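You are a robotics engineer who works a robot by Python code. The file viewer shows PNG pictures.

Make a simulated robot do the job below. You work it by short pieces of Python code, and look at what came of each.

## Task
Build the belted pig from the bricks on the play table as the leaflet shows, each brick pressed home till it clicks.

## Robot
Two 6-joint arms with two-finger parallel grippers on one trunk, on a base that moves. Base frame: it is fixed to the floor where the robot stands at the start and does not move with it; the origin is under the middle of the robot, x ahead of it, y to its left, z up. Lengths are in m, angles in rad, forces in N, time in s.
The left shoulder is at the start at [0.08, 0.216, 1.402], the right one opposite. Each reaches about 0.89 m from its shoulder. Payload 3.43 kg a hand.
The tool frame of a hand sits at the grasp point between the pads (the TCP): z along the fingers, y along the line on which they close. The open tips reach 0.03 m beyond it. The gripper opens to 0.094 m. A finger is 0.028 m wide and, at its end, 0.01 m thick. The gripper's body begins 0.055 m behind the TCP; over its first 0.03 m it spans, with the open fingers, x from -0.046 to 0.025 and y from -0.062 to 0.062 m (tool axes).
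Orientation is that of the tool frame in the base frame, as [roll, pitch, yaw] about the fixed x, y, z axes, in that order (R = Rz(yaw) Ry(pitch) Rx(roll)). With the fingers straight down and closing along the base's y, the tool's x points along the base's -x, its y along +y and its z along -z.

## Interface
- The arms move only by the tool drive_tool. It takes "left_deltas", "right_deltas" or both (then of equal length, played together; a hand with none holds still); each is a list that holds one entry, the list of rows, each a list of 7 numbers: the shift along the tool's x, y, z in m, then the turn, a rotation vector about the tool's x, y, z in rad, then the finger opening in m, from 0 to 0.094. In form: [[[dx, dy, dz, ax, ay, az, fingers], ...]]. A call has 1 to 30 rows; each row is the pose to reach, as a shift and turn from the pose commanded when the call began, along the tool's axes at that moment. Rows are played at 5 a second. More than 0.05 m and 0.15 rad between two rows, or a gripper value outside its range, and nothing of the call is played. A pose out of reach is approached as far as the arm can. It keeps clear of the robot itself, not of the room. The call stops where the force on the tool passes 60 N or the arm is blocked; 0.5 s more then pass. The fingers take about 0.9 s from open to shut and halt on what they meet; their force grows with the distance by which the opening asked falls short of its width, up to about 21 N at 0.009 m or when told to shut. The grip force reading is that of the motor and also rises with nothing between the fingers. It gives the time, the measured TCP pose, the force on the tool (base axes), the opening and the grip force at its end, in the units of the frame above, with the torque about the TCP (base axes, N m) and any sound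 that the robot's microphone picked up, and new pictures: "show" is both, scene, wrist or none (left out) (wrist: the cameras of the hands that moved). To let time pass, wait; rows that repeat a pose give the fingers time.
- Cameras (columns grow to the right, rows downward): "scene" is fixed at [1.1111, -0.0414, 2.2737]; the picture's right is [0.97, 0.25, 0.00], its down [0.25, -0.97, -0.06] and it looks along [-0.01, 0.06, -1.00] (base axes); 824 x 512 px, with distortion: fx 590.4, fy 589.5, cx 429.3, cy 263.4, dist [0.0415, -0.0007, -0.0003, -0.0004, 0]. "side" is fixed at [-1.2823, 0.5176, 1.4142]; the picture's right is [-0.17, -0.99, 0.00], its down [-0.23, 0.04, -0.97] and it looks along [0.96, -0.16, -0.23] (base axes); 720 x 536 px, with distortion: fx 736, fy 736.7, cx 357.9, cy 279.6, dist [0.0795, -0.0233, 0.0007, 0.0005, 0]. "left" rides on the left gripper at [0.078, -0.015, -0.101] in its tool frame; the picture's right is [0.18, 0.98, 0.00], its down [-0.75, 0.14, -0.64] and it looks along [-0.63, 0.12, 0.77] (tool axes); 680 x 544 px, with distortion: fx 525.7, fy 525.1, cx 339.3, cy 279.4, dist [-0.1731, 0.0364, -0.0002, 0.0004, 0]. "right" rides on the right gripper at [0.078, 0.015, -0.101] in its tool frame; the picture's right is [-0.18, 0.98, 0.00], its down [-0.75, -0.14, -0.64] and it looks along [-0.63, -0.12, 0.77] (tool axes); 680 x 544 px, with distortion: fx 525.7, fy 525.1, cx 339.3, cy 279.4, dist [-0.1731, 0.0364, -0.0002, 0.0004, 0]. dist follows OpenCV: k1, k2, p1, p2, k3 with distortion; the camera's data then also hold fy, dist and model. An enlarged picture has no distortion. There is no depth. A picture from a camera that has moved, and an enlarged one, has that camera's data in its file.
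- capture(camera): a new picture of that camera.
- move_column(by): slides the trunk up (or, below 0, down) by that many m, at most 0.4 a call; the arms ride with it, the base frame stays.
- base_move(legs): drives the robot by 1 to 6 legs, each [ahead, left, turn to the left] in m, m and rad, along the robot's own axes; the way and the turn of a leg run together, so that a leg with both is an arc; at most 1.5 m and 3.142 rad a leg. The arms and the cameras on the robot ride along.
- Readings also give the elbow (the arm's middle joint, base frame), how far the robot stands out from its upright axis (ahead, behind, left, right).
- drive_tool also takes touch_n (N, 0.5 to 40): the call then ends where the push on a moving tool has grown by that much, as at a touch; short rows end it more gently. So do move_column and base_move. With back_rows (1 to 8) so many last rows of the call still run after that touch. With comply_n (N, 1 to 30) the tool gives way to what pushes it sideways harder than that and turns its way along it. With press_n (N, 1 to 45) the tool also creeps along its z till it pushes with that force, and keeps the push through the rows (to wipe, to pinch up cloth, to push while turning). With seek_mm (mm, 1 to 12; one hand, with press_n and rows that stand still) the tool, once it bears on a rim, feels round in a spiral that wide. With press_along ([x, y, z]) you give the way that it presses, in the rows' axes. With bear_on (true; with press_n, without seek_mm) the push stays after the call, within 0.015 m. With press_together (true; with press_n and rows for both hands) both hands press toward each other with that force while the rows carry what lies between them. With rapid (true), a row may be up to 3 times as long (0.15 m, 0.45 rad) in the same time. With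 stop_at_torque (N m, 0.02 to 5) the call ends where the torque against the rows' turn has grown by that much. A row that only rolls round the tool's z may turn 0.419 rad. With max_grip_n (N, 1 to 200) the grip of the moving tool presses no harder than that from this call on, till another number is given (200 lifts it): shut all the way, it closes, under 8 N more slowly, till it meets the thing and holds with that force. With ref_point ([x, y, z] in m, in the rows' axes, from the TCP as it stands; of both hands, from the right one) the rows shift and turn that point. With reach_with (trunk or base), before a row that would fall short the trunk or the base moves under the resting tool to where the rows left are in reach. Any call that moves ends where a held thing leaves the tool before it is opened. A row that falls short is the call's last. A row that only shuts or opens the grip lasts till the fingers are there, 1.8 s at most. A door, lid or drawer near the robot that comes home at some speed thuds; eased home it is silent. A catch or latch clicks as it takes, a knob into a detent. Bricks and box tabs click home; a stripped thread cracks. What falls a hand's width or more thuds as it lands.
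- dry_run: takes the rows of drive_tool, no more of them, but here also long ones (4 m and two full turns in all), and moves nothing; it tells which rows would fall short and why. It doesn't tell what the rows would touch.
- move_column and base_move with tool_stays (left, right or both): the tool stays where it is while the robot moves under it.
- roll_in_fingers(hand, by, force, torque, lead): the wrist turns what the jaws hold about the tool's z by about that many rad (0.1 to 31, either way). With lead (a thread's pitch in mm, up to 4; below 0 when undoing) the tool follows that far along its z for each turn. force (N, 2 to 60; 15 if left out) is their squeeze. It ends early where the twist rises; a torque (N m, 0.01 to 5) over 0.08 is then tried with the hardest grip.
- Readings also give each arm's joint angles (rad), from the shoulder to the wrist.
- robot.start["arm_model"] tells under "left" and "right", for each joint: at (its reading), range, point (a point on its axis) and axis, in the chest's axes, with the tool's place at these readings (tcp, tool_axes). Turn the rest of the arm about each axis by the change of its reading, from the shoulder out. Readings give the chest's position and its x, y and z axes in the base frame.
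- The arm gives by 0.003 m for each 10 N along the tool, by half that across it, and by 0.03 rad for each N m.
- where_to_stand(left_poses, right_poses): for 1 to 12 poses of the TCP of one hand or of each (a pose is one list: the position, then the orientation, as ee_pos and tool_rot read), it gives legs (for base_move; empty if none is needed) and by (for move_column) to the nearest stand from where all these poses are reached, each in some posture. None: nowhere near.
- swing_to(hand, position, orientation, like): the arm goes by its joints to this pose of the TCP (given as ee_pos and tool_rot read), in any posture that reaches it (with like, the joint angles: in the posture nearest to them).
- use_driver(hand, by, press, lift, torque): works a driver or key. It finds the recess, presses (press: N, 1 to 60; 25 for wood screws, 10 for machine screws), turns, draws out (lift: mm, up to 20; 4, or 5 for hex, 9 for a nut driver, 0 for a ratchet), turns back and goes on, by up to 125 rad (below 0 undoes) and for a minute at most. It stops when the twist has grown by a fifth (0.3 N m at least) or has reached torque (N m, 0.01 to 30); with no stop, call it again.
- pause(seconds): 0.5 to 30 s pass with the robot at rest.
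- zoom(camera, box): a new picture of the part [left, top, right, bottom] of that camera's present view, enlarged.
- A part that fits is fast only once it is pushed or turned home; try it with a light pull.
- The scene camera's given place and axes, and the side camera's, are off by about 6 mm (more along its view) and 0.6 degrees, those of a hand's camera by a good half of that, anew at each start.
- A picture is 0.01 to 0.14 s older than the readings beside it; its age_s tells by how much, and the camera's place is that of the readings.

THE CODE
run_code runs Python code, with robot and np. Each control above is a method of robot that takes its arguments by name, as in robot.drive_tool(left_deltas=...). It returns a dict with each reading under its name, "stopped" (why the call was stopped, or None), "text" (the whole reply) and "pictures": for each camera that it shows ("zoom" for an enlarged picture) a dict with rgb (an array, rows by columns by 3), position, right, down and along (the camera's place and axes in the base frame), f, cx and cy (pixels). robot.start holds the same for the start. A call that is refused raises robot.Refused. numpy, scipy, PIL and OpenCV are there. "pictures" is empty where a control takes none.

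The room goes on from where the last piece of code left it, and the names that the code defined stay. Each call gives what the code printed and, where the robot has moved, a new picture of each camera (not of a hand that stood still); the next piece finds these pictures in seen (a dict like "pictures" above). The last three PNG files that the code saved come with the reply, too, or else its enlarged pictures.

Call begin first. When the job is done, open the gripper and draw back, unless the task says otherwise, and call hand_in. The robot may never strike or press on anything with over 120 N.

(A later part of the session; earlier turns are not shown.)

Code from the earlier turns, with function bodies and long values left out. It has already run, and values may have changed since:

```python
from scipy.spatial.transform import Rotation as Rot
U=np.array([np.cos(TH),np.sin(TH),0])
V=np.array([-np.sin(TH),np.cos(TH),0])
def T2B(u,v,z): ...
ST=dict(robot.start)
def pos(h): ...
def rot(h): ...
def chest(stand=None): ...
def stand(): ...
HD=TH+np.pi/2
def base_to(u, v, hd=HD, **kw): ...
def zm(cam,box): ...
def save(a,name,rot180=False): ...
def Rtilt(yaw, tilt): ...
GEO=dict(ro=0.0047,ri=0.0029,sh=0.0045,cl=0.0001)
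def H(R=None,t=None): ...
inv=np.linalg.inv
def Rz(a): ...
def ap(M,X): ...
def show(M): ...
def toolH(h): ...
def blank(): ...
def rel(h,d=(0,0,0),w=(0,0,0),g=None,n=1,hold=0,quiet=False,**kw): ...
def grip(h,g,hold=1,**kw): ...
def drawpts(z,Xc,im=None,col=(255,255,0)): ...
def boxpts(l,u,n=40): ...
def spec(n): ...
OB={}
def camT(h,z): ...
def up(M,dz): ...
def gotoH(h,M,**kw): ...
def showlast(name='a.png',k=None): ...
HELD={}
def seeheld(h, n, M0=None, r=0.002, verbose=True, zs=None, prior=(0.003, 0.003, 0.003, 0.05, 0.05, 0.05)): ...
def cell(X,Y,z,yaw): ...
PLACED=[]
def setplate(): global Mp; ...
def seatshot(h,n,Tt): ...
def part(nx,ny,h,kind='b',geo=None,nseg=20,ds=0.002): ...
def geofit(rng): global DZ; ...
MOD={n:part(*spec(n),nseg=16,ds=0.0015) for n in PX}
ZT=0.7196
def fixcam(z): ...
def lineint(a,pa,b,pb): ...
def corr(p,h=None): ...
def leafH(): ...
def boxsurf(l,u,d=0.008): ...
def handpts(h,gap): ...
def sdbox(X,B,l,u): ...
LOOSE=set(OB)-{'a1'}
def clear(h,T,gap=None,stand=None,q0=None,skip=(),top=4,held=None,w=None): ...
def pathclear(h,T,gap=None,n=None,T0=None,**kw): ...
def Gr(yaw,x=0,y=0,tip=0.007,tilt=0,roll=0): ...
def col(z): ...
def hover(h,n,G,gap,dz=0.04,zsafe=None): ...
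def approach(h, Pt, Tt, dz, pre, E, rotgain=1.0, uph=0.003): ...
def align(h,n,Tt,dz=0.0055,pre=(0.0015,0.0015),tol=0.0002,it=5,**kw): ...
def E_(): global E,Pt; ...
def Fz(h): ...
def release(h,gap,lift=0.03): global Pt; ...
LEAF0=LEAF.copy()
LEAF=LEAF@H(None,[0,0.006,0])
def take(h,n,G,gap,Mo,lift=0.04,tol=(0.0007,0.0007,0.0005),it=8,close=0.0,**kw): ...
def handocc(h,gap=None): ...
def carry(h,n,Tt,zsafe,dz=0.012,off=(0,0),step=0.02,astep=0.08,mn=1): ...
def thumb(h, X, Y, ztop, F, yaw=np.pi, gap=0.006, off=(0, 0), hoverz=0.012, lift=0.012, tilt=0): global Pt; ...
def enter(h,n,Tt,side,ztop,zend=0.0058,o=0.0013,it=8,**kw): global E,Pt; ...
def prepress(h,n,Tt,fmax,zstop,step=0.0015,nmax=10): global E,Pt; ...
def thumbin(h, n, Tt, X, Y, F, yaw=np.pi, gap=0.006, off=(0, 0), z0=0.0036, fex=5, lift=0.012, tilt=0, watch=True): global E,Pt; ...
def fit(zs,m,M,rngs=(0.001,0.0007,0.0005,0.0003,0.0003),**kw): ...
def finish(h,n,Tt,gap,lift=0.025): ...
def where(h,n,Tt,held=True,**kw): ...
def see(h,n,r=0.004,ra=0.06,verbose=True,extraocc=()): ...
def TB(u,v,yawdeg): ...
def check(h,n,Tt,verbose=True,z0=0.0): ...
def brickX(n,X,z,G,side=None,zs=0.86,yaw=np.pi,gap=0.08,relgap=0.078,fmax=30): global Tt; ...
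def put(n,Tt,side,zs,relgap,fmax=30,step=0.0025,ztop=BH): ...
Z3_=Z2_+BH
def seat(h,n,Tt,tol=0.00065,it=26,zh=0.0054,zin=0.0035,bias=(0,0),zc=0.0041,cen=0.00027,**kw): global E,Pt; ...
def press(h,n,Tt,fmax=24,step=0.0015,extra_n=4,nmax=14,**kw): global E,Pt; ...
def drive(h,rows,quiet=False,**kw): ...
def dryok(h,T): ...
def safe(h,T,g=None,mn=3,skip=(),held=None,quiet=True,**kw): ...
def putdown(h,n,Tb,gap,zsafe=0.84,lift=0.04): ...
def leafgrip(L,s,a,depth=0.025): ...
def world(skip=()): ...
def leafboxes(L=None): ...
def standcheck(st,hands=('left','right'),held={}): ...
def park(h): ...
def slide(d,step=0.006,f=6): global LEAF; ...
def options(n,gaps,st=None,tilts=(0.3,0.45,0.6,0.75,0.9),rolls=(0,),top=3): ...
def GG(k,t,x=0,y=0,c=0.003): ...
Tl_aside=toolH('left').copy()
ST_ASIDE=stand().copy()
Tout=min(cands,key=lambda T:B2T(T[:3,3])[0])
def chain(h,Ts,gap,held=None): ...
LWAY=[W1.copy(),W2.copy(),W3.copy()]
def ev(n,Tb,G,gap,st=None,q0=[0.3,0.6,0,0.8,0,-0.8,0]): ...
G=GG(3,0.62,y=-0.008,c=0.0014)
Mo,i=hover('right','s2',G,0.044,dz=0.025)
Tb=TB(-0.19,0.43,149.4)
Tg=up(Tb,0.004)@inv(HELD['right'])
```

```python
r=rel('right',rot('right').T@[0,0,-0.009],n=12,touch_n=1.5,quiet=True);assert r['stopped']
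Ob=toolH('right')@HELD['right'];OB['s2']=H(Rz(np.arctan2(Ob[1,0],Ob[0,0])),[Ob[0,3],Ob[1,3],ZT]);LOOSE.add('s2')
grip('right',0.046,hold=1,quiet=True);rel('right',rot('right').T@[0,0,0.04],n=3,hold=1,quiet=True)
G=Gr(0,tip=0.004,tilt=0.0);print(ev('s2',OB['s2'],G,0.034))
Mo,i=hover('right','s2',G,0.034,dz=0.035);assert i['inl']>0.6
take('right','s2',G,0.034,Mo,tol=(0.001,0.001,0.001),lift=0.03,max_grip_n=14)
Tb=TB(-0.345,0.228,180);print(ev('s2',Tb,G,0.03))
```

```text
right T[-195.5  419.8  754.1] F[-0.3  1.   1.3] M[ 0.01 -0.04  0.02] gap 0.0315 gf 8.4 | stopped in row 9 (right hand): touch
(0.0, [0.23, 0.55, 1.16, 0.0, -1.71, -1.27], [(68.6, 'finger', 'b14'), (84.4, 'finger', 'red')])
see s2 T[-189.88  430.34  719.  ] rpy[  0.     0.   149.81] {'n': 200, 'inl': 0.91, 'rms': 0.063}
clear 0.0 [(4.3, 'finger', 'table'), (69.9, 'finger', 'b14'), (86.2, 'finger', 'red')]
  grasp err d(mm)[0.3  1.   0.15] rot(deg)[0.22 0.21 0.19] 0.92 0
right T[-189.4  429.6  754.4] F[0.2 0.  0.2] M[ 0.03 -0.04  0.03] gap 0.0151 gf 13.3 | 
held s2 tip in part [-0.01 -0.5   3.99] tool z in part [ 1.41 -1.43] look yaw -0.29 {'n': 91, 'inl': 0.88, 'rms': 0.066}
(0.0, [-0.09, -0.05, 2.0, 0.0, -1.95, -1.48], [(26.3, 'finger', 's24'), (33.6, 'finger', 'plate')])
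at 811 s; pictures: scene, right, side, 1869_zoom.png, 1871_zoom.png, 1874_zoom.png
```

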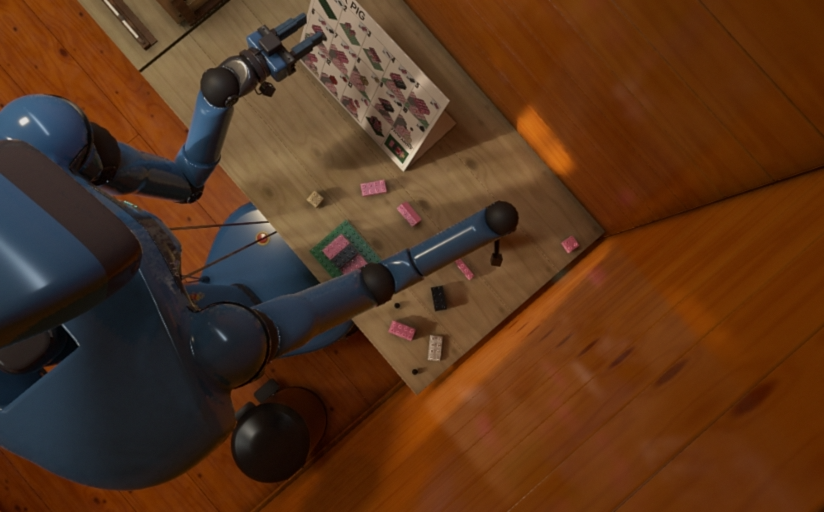

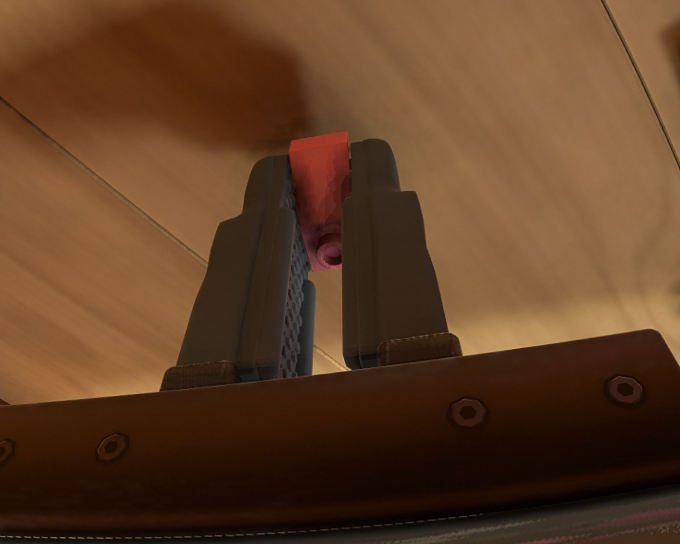

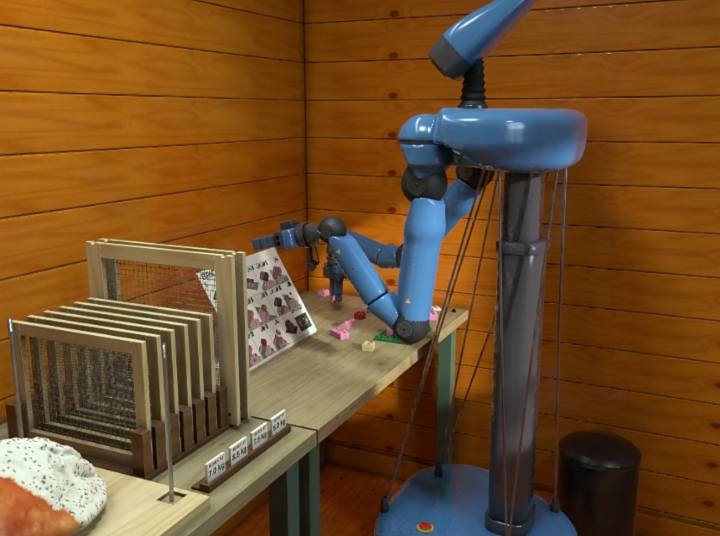

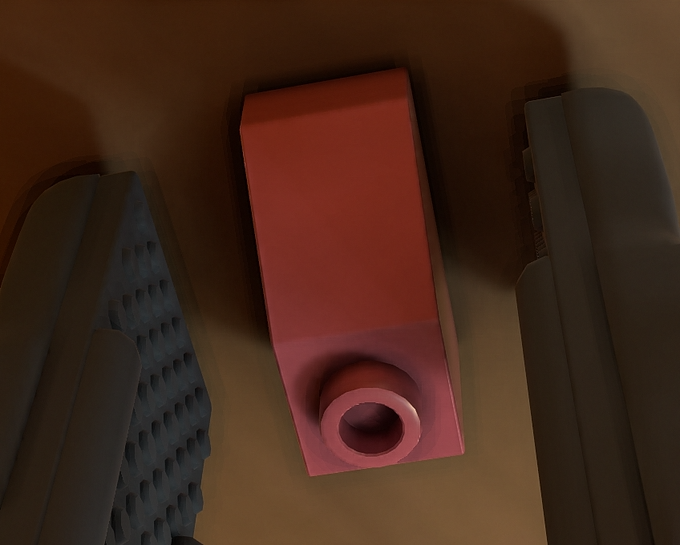

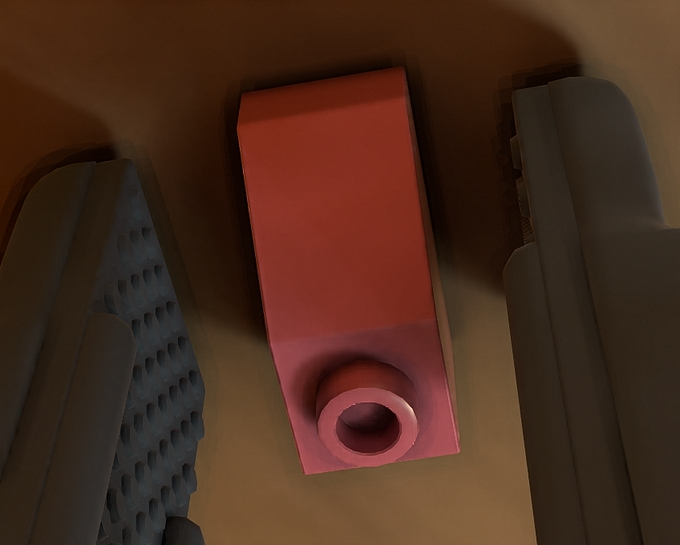

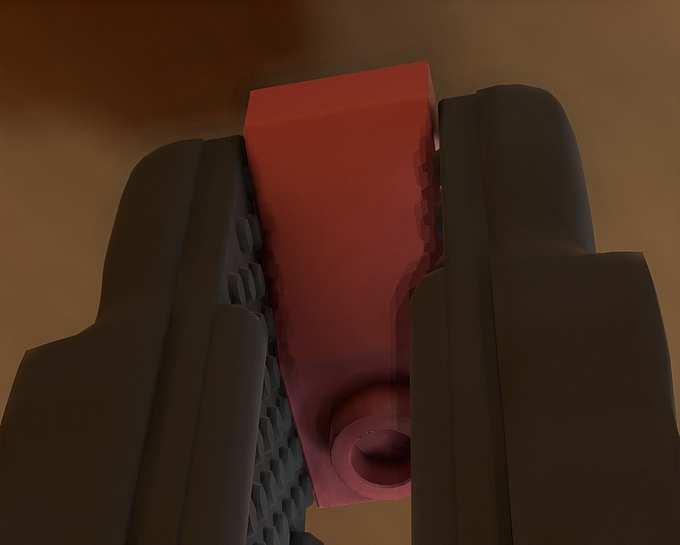

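```python
print(standcheck(np.r_[stand()[:3],1.30]));col(1.30)
putdown('right','s2',Tb,0.032,zsafe=0.81,lift=0.05)
safe('right',H(Rtilt(HD+0.5,0.6),T2B(-0.31,0.27,0.93)),quiet=False)
c,Rc=chest();Tp=H(Rtilt(stand()[2],1.35),c+Rc@np.array([0.53,-0.26,-0.17]))
safe('right',Tp,g=0.05,quiet=False)
print(ST_ASIDE,standcheck(ST_ASIDE),standcheck(np.r_[ST_ASIDE[:3],1.30]));blank()
```

```text
{'left': [(169.0, 'finger', 'leaflet'), (173.5, 'upper', 'table')], 'right': [(93.5, 'finger', 'table'), (113.1, 'finger', 'b14')]}
column 1.3004 None 
right T[-345.8  231.1  754. ] F[-0.1 -0.1  0.4] M[-0.03  0.02  0.03] gap 0.0151 gf 13.9 | stopped in row 9 (right hand): touch
clear [(42.8, 'finger', 's2'), (50.6, 'finger', 's24'), (65.4, 'finger', 'table')]
right T[-310.   267.8  932.5] F[-0.6  0.2  0.2] M[ 0.02 -0.02 -0.04] gap 0.0325 gf 0.0 | 
clear [(146.2, 'upper', 'pigstuds-k2'), (146.3, 'upper', 'pig-k2'), (153.1, 'upper', 'pigstuds-p4')]
right T[-271.2  352.8 1127.7] F[-0.  -0.3 -0.8] M[-0.01  0.02  0.02] gap 0.0501 gf 0.1 | 
[-0.6005 -0.1991  0.958   1.1692] {'left': [(72.3, 'upper', 'table'), (111.4, 'finger', 'leaflet')], 'right': [(54.0, 'forearm', 'pigstuds-k2'), (54.9, 'forearm', 'pig-k2')]} {'left': [(178.5, 'finger', 'leaflet'), (180.3, 'upper', 'table')], 'right': [(155.5, 'upper', 'pigstuds-k2'), (156.0, 'upper', 'pig-k2')]}
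at 825 s; pictures: scene, right, left, side, z.png
```

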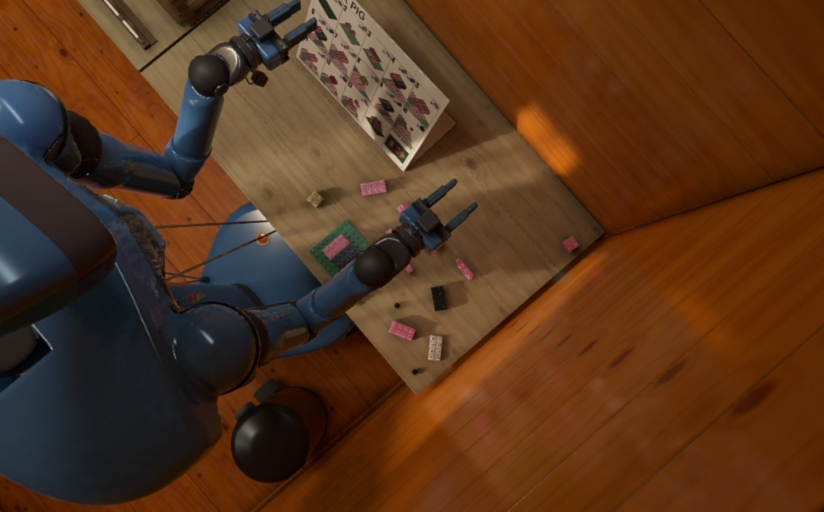

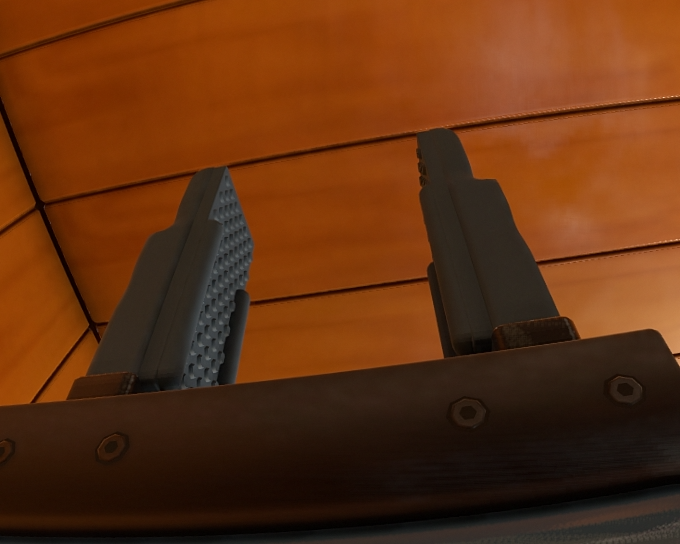

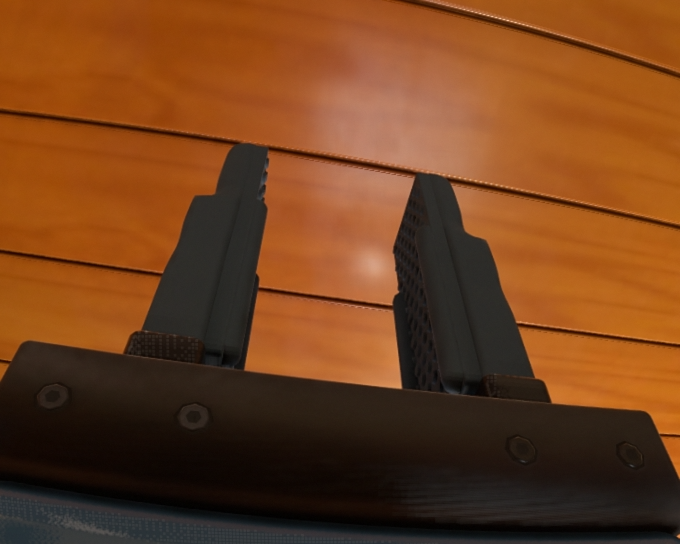

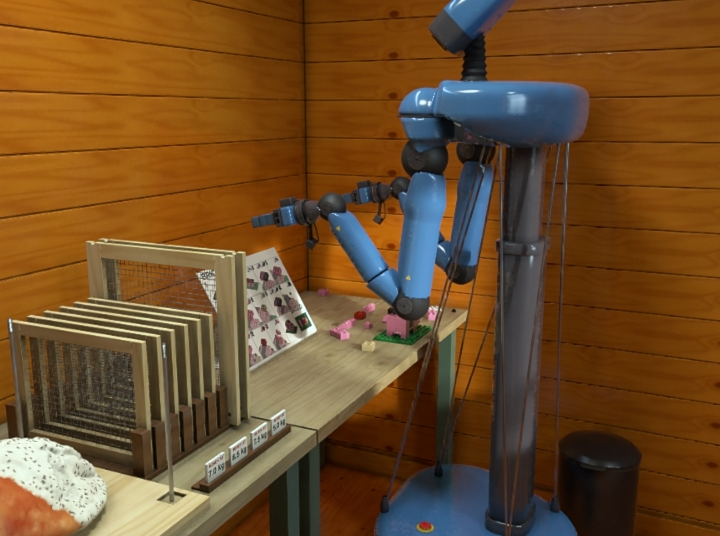

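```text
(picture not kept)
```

```python
base_to(ST_ASIDE[0],ST_ASIDE[1],stand()[2]);print(standcheck(np.r_[stand()[:3],1.169]));col(1.169)
for o in chain('left',[LWAY[2],LWAY[1],LWAY[0],Tout,Tl_aside],0.04):print(o)
for T in(LWAY[2],LWAY[1],LWAY[0],Tout): safe('left',T,g=0.04,step=0.02,astep=0.07,mn=15,hold=1)
z=zm('left',[100,0,580,380]);z['C']=camT('left',z)
B=LEAF@H(Rot.from_euler('x',-np.radians(29.6)).as_matrix(),[0,0,0.005])
save(drawpts(z,ap(inv(z['C'])@B,boxpts([-.21,0,0],[.21,0.004,0.301],300)),im=z['rgb'].copy(),col=(0,0,255)),'a.png')
```

```text
stand [-0.5988 -0.1989  0.962   1.2999] None 
{'left': [(73.3, 'upper', 'table'), (112.8, 'finger', 'leaflet')], 'right': [(53.4, 'forearm', 'pigstuds-k2'), (54.3, 'forearm', 'pig-k2')]}
column 1.171 None 
(np.float64(0.0), [(76.3, 'upper', 'table'), (112.8, 'finger', 'leaflet')])
(np.float64(0.0), [(49.2, 'upper', 'table'), (98.3, 'body', 'leaflet')])
(np.float64(0.0), [(37.9, 'wrist', 'frames'), (48.5, 'upper', 'table')])
(np.float64(0.0), [(21.7, 'cam', 'leaflet'), (32.9, 'wrist', 'frames')])
(np.float64(0.0), [(12.9, 'finger', 'leaflet'), (29.0, 'wrist', 'frames')])
at 839 s; pictures: scene, right, left, side, a.png
```

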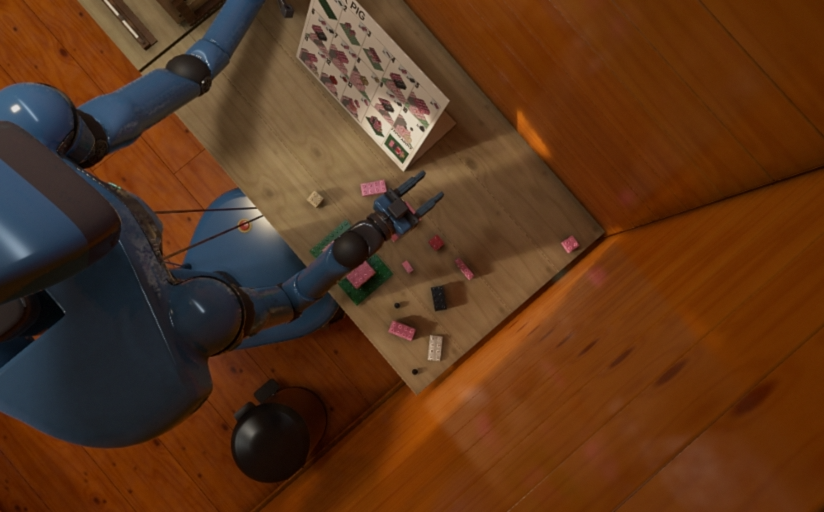

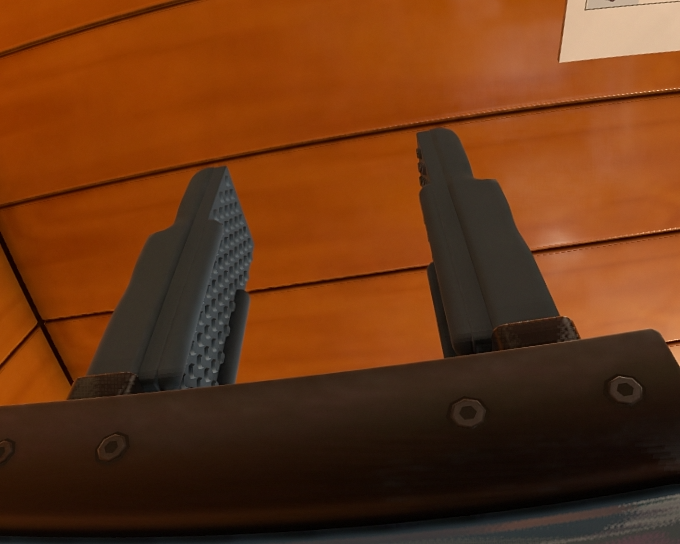

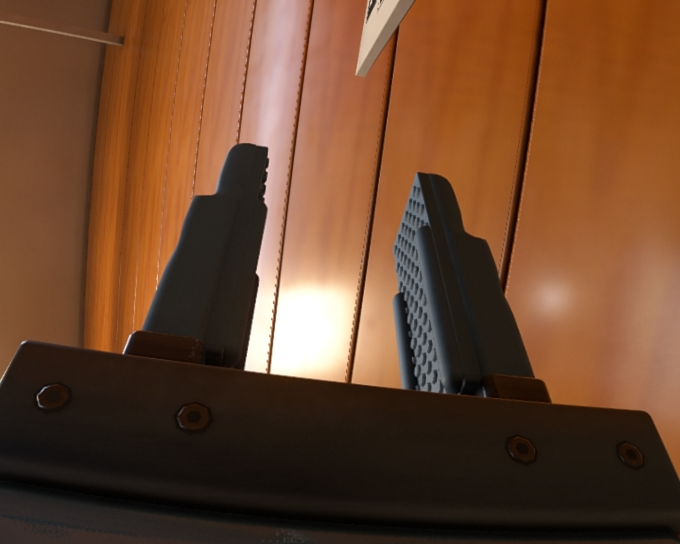

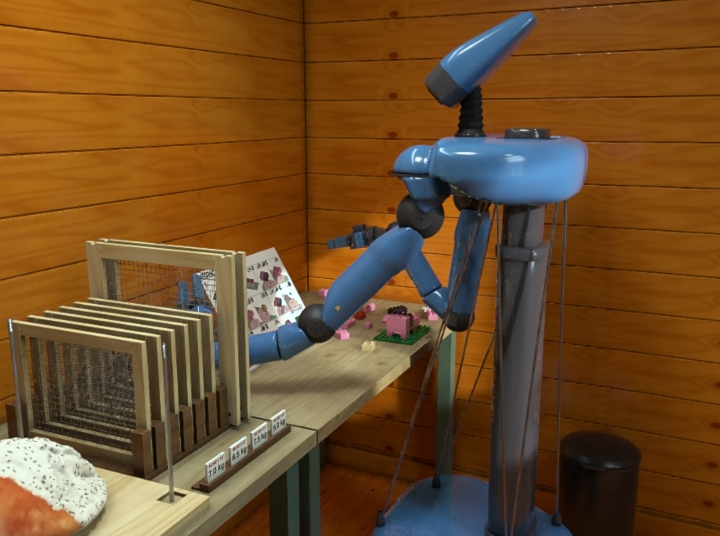

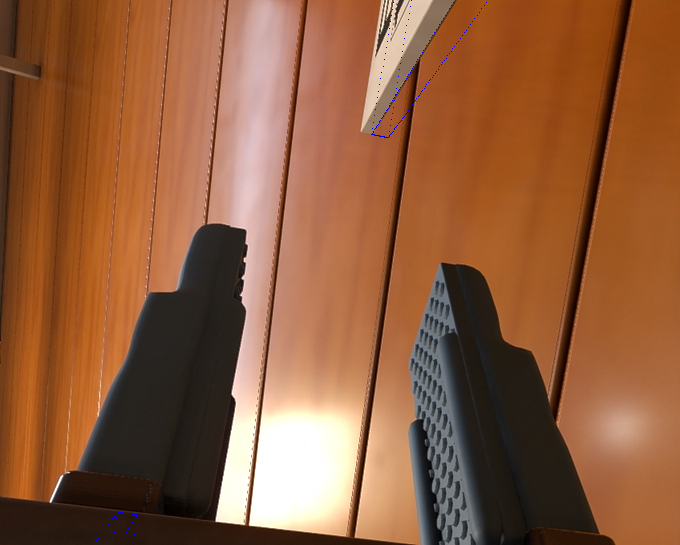

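```python
r=gotoH('left',Tl_aside,g=0.04,step=0.01,astep=0.04,touch_n=3,hold=1);assert not r['stopped']
grip('left',0.0,hold=2,max_grip_n=14);assert ST['left_finger_gap']>0.003
LH=inv(toolH('left'))@LEAF;Thome=pos('left')+(LEAF0[:3,3]-LEAF[:3,3])+V*0.002
for k in range(12):
    d=Thome-pos('left');d[2]=0;L=np.linalg.norm(d)
    if L<0.003:break
    d*=min(1,0.08/L);ok,t=dryok('left',H(None,d)@toolH('left'));assert ok,t
    r=slide(d,f=10)
    assert np.linalg.norm(ST['left_wrist_force'])<8
print(show(LEAF),show(LEAF0))
grip('left',0.04,hold=1,max_grip_n=200)
safe('left',H(None,-U*0.08)@toolH('left'),g=0.04,mn=2,step=0.015);blank()
```

```text
left T[-877.5  456.4  905.7] F[-0.8 -1.  -0.1] M[0.03 0.02 0.02] gap 0.0403 gf 0.1 | 
left T[-877.1  456.6  906.2] F[-0.  -0.2  0.6] M[ 0.04 -0.04 -0.06] gap 0.0071 gf 18.0 | 
left T[-797.8  456.9  905.4] F[-2.9  0.1  4. ] M[ 0.01 -0.01 -0.01] gap 0.0067 gf 17.4 | 
left T[-716.   457.9  905.6] F[-0.6 -0.2  1.8] M[ 0.   -0.06  0.05] gap 0.0067 gf 17.6 | 
left T[-637.9  459.7  905.5] F[-1.6  1.3  2.9] M[ 0.04 -0.01 -0.01] gap 0.0069 gf 17.2 | 
left T[-557.   458.9  906.2] F[-1.3  0.3  2.9] M[ 0.   -0.02  0.  ] gap 0.007 gf 18.2 | 
left T[-498.6  459.6  904.9] F[-1.9  0.5  4.2] M[-0.04 -0.05  0.06] gap 0.007 gf 17.2 | 
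T[-286.78  360.76  719.6 ] rpy[0.   0.   2.47] T[-285.67  359.97  719.6 ] rpy[0.   0.   2.47]
left T[-498.6  459.8  904.5] F[-0.2  0.4  0.6] M[ 0.01 -0.01  0.01] gap 0.04 gf 0.0 |
at 865 s; pictures: scene, left, side, z.png
```

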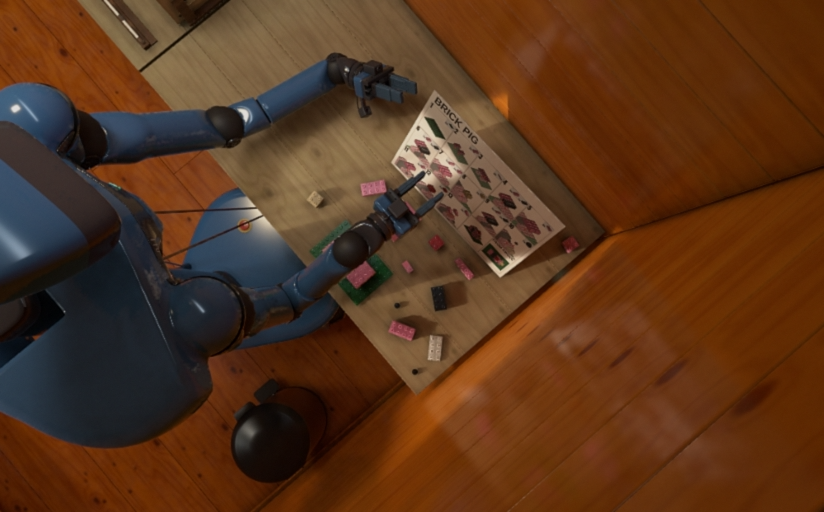

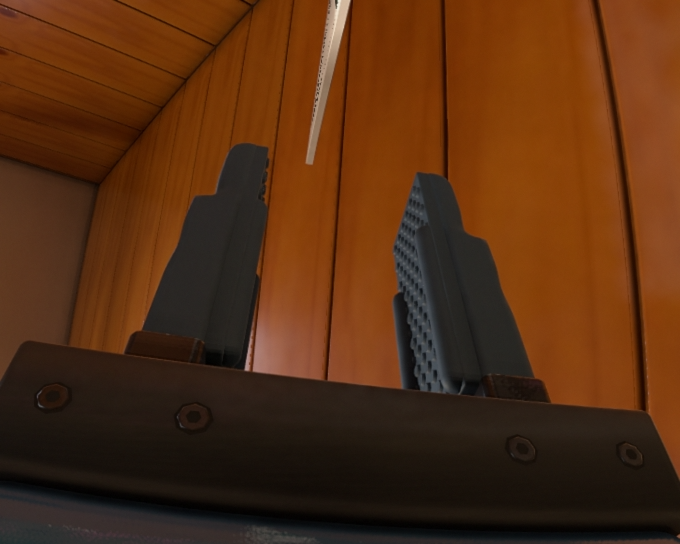

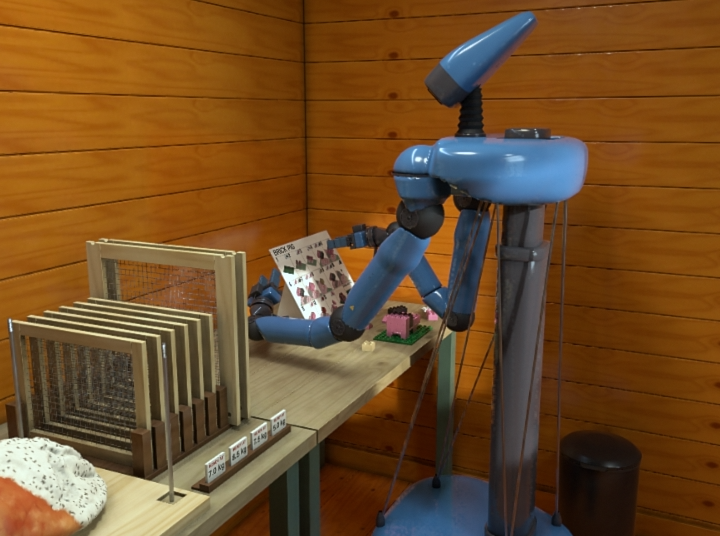

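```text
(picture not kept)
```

```python
c,Rc=chest();Tp=H(Rtilt(stand()[2],1.2),c+Rc@np.array([0.52,0.24,-0.24]))
col(1.33)
Tp=up(Tp,stand()[3]-c[2]);safe('left',Tp,g=0.05,quiet=False,step=0.03,astep=0.1)
base_to(-0.60,-0.245,stand()[2])
G=Gr(0,x=-0.0075,tip=0.006);Tg=up(OB['b14']@G,0.04)
Wp=H(Rtilt(HD,0.3),T2B(-0.22,0.25,0.88));safe('right',Wp,g=0.076,quiet=False)
Mo,i=hover('right','b14',G,0.076);assert i['inl']>0.6
take('right','b14',G,0.076,Mo,tol=(0.0007,0.0008,0.001),max_grip_n=200);showlast()
```

```text
column 1.3284 None 
clear [(85.2, 'finger', 'leaflet'), (158.1, 'body', 'wallB'), (199.7, 'upper', 'table')]
left T[-843.3  322.2 1089.9] F[ 0.4 -0.6 -0.6] M[-0.01  0.03  0.01] gap 0.0499 gf 0.0 | 
stand [-0.6    -0.2446  0.96    1.3301] None 
clear [(104.9, 'finger', 'k3'), (108.5, 'finger', 's1'), (112.6, 'finger', 'red')]
right T[-219.9  251.2  880.2] F[ 0.   0.  -0.8] M[-0.02 -0.    0.02] gap 0.0765 gf 0.1 | 
see b14 T[-155.97  317.15  719.47] rpy[ 0.   0.  88.7] {'n': 326, 'inl': 0.83, 'rms': 0.056}
clear 0.0 [(6.3, 'finger', 'table'), (29.7, 'finger', 'red'), (37.8, 'finger', 'leaflet')]
  grasp err d(mm)[0.13 0.18 0.61] rot(deg)[ 0.12 -0.24 -0.41] 0.82 3
right T[-156.5  309.4  756.6] F[-0.1 -0.3  0.7] M[-0.   -0.03 -0.03] gap 0.0625 gf 21.0 | 
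held b14 tip in part [-7.52 -0.21  7.33] tool z in part [ 0.81 -0.15] look yaw -0.41 {'n': 297, 'inl': 0.92, 'rms': 0.057}
at 885 s; pictures: scene, right, left, side, a.png
```

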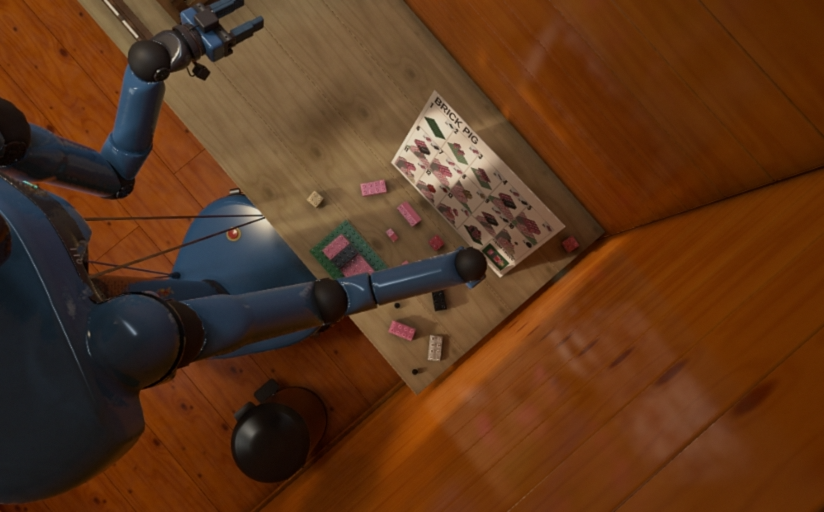

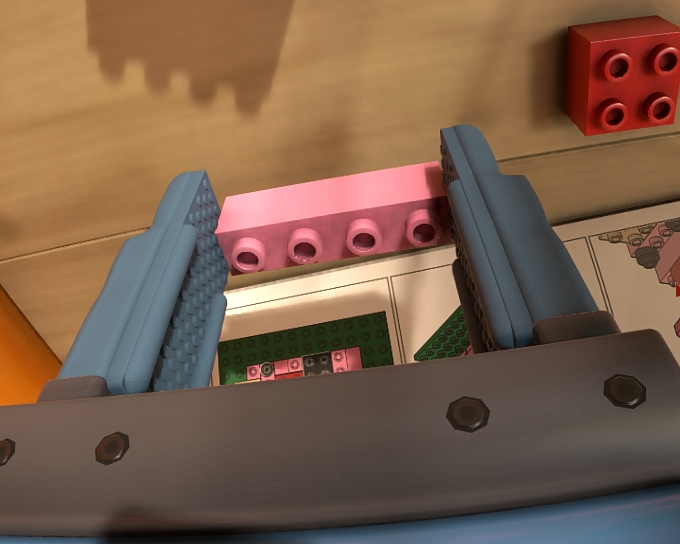

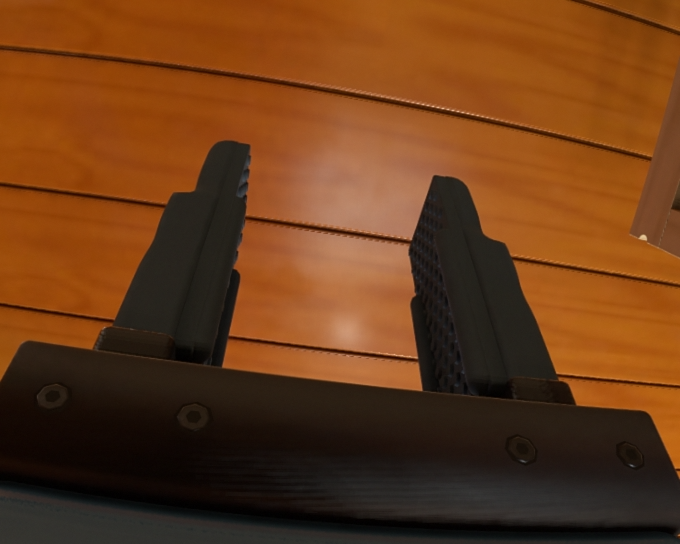

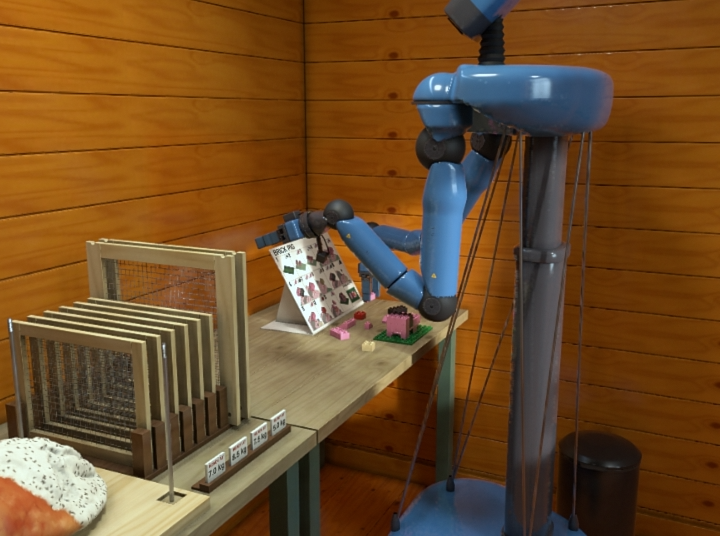

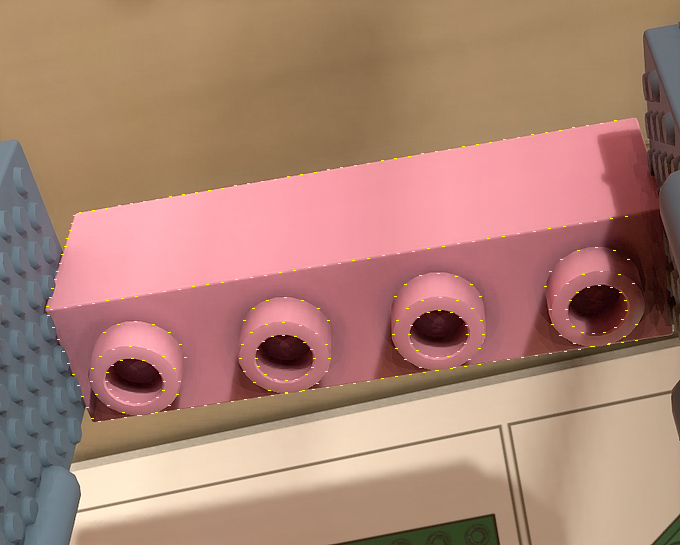

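```python
col(1.38)
Tt=cell(6,3.5,Z3_,np.pi)
print(put('b14',Tt,(1,0),0.86,0.078,fmax=20,step=0.0015));blank()
```

```text
column 1.38 None 
  err d(mm)[ 2.48 -0.24 25.62] rot(deg)[ 0.03 -0.22 -0.02] | plate T[-361.33  103.16  719.86] rpy[0.03 0.07 0.59] 0.78 | held 0.9
  err d(mm)[ 0.88 -0.87 22.75] rot(deg)[ 0.37  0.16 -0.06] | plate T[-360.92  102.3   720.62] rpy[ 0.05 -0.01  0.66] 0.79 | held None
  err d(mm)[ 1.61 -0.   22.44] rot(deg)[ 0.36  0.16 -0.06] | plate T[-361.32  101.59  720.07] rpy[ 0.01 -0.07  0.68] 0.8 | held None
beside True
seat True [0.7, -0.2, 6.6] [0.7, -0.3, 5.2] [-0.0, -0.8, 5.1] [-0.0, -0.7, 5.8] [0.7, 0.3, 6.3] [0.7, 0.3, 6.3] [-0.1, -0.3, 6.0] T[-0.1, 0.0, 3.3] d(mm)[-0.1   0.01  3.26] rot(deg)[0.12 0.14 0.08]
in True
right T[-346.5  103.8  808.1] F[-1.5  0.6 14.6] M[-0.2   0.09 -0.01] gap 0.0625 gf 20.8 | heard: click
press 3N/2.9 7N/2.4 8N/1.2 9N/0.0 12N/-0.0 15N/-0.1 20N/-0.2 d(mm)[-0.09 -0.01 -0.16] rot(deg)[-0.17  0.2   0.08]
click True
check b14 d(mm)[-0.05 -0.01 -0.04] rot(deg)[-0.1   0.37  0.01] {'n': 326, 'inl': 0.94, 'rms': 0.058} | plate T[-360.83  103.38  719.6 ] rpy[0.  0.  0.6] 0.8
True
at 913 s; pictures: scene, right, left, side, z.png
```

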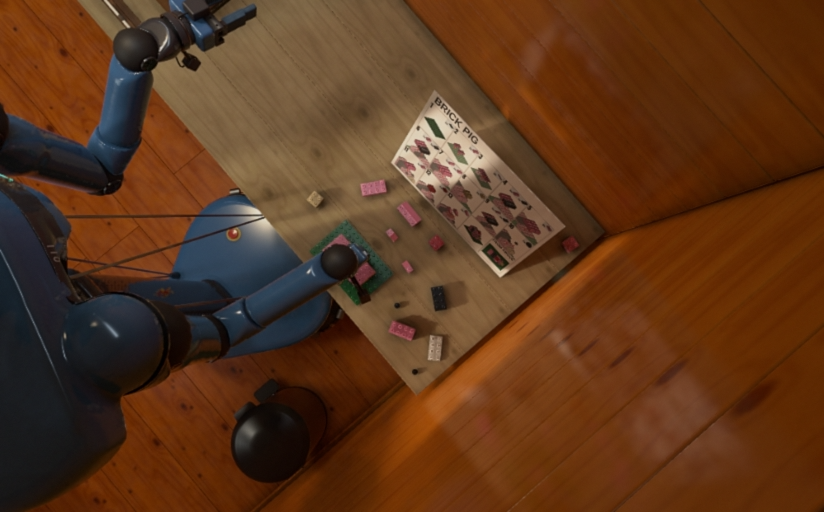

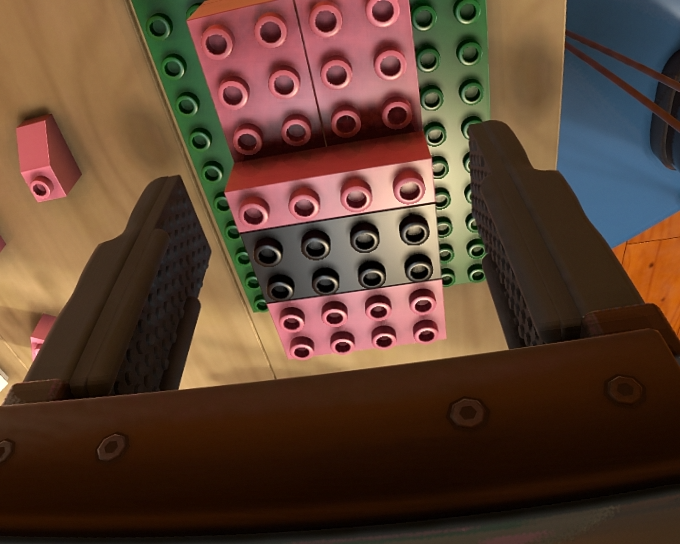

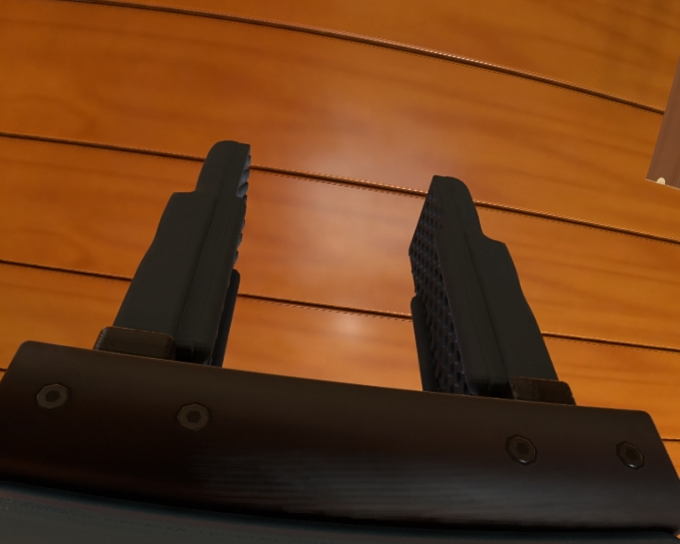

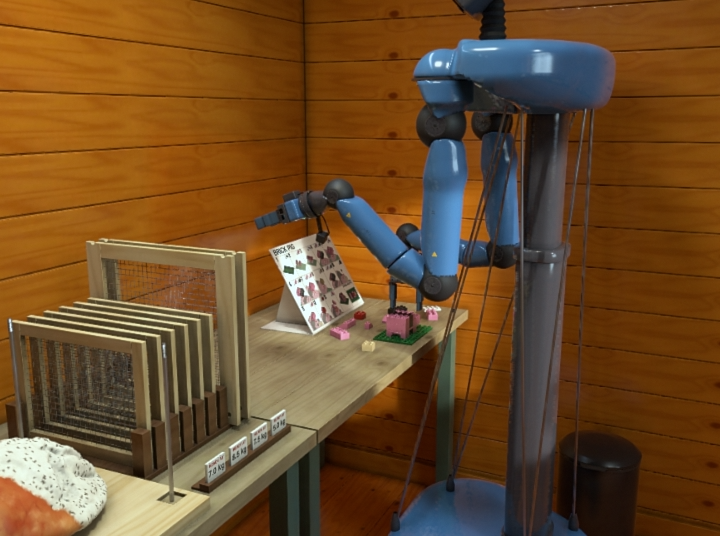

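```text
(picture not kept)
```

```python
for n in sorted(LOOSE): print(n,show(OB[n]),spec(n),MOD[n]['size'])
print([p[0] for p in PLACED])
```

```text
k3 T[-140.77  215.12  719.6 ] rpy[   0.      0.   -119.96] (2, 4, 0.0192, 'b') (2, 4, 0.0192, 'b')
p3 T[-472.44  274.14  719.38] rpy[  0.     0.   149.91] (2, 4, 0.0192, 'b') (2, 4, 0.0192, 'b')
p6 T[-137.39   88.36  719.6 ] rpy[  0.     0.   117.98] (2, 4, 0.0192, 'b') (2, 4, 0.0192, 'b')
pink22 T[-24.16 570.61 719.38] rpy[ 0.    0.   83.46] (2, 2, 0.0192, 'b') (2, 2, 0.0192, 'b')
r1 T[-196.52  120.82  719.38] rpy[  0.     0.   107.32] (1, 1, 0.0064, 'r') (1, 1, 0.0064, 'r')
r2 T[-35.09  44.57 719.38] rpy[  0.     0.   115.34] (1, 1, 0.0064, 'r') (1, 1, 0.0064, 'r')
red T[-256.65  305.02  719.6 ] rpy[ 0.    0.   89.83] (2, 2, 0.0192, 'b') (2, 2, 0.0192, 'b')
s1 T[-255.86  207.38  719.38] rpy[ 0.    0.   -5.99] (2, 1, 0.0192, 's') (2, 1, 0.0192, 's')
s2 T[-346.57  231.45  719.6 ] rpy[   0.     0.  -179.7] (2, 1, 0.0192, 's') (2, 1, 0.0192, 's')
s24 T[-360.56  302.13  719.6 ] rpy[  0.   0. -90.] (2, 4, 0.0192, 's') (2, 4, 0.0192, 's')
tan T[-548.95  137.43  719.6 ] rpy[ 0.    0.   99.99] (2, 2, 0.0192, 'b') (2, 2, 0.0192, 'b')
white T[-47.59 124.21 719.38] rpy[ 0.   0.  43.8] (2, 4, 0.0064, 'b') (2, 4, 0.0064, 'b')
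['a1', 'a2', 'l1', 'l2', 'p1', 'k1', 'p5', 'p4', 'p2', 'k2', 'b14']
at 913 s; pictures: none, as the robot has not moved
```

```python
G=Gr(0,x=-0.001,tip=0.006)
print(ev('p3',OB['p3'],G,0.076))
Mo,i=hover('right','p3',G,0.076,zsafe=0.86)
showlast()
```

```text
(0.0, [-0.18, 0.28, 1.15, 0.0, -1.43, -0.86], [(29.3, 'finger', 'leaflet'), (31.2, 'finger', 'leaffoot')])
see p3 T[-472.15  273.54  719.26] rpy[  0.     0.   150.05] {'n': 502, 'inl': 0.92, 'rms': 0.057}
at 917 s; pictures: scene, right, side, a.png
```

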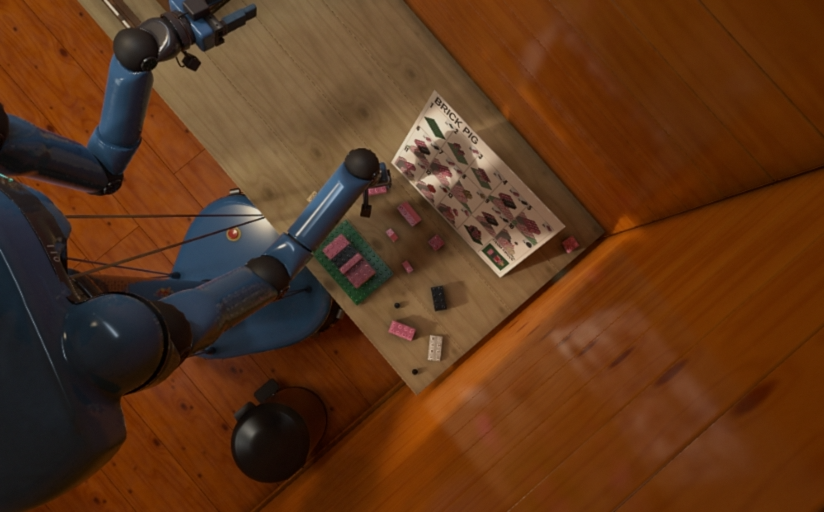

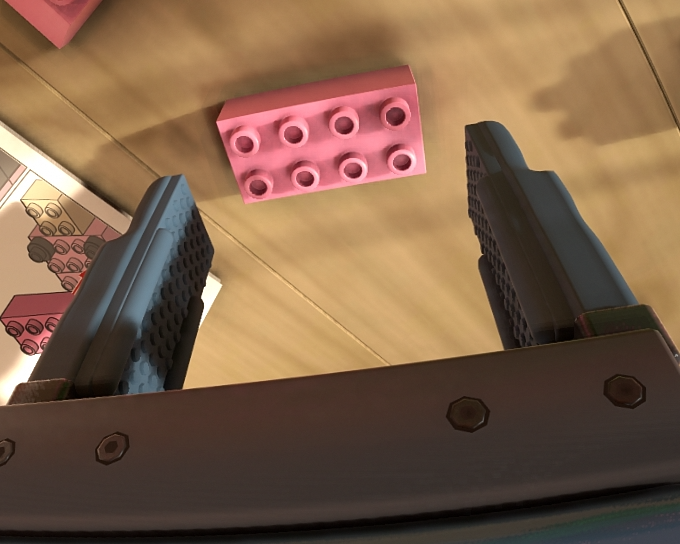

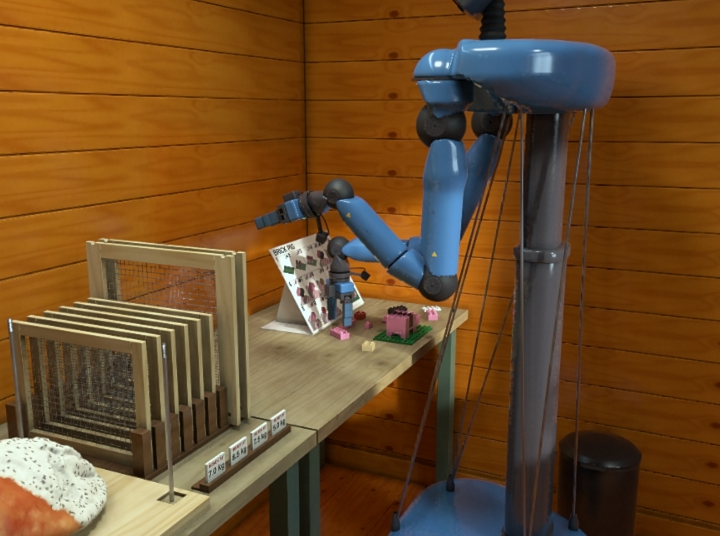

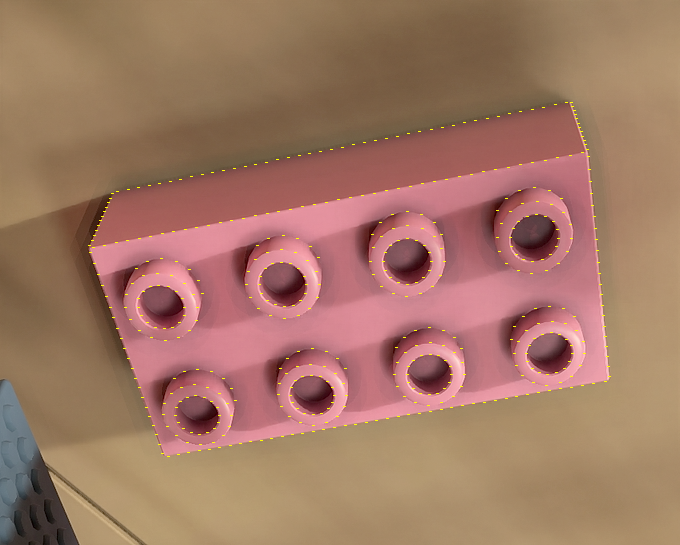

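```python
take('right','p3',G,0.076,Mo,tol=(0.0008,0.0008,0.001),max_grip_n=200)
Tt=cell(7.5,3.5,Z3_,np.pi)
print(put('p3',Tt,(1,0),0.86,0.076,30))
showlast()
```

```text
clear 0.0 [(6.3, 'finger', 'table'), (29.9, 'finger', 'leaflet'), (31.8, 'finger', 'leaffoot')]
  grasp err d(mm)[-0.2   0.31  0.96] rot(deg)[-0.04  0.01  0.02] 0.91 0
right T[-471.5  274.   756.6] F[-0.1 -0.2 -0.2] M[ 0.03 -0.   -0.03] gap 0.0627 gf 21.0 | 
held p3 tip in part [-1.18 -0.36  6.46] tool z in part [ 0.01 -0.3 ] look yaw -0.11 {'n': 470, 'inl': 0.93, 'rms': 0.063}
  err d(mm)[ 4.02 -1.05 24.35] rot(deg)[ 0.46 -2.1  -0.35] | plate T[-361.4   103.07  719.51] rpy[0.01 0.04 0.61] 0.78 | held 0.88
  err d(mm)[ 1.91  1.02 23.13] rot(deg)[-0.4  -0.03  0.17] | plate T[-361.19  102.58  719.21] rpy[ 0.07 -0.03  0.59] 0.8 | held None
  err d(mm)[ 1.38  0.52 22.33] rot(deg)[-0.4  -0.04  0.15] | plate T[-360.8   102.87  719.76] rpy[0.06 0.   0.63] 0.79 | held None
beside True
right T[-327.4  104.3  814.7] F[0.  0.3 0.2] M[-0.02 -0.    0.05] gap 0.0627 gf 21.4 | stopped in row 6 (right hand): touch
seat True [-0.2, -0.2, 6.0] T[0.0, -0.0, 3.6] d(mm)[ 0.04 -0.01  3.56] rot(deg)[-0.29 -0.08 -0.11]
in True
right T[-327.5  104.7  810.8] F[ 0.6 -3.2 18.3] M[-0.1  -0.02  0.05] gap 0.0627 gf 21.3 | heard: click
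press 5N/3.3 11N/3.0 17N/2.7 18N/0.0 20N/-0.1 24N/-0.1 d(mm)[ 0.06 -0.   -0.06] rot(deg)[-0.06 -0.35 -0.06]
click True
check p3 d(mm)[ 0.03  0.01 -0.05] rot(deg)[-0.01 -0.36 -0.1 ] {'n': 504, 'inl': 0.89, 'rms': 0.061} | plate T[-360.91  103.95  719.6 ] rpy[0.   0.   0.83] 0.79
True
at 944 s; pictures: scene, right, side, a.png
```

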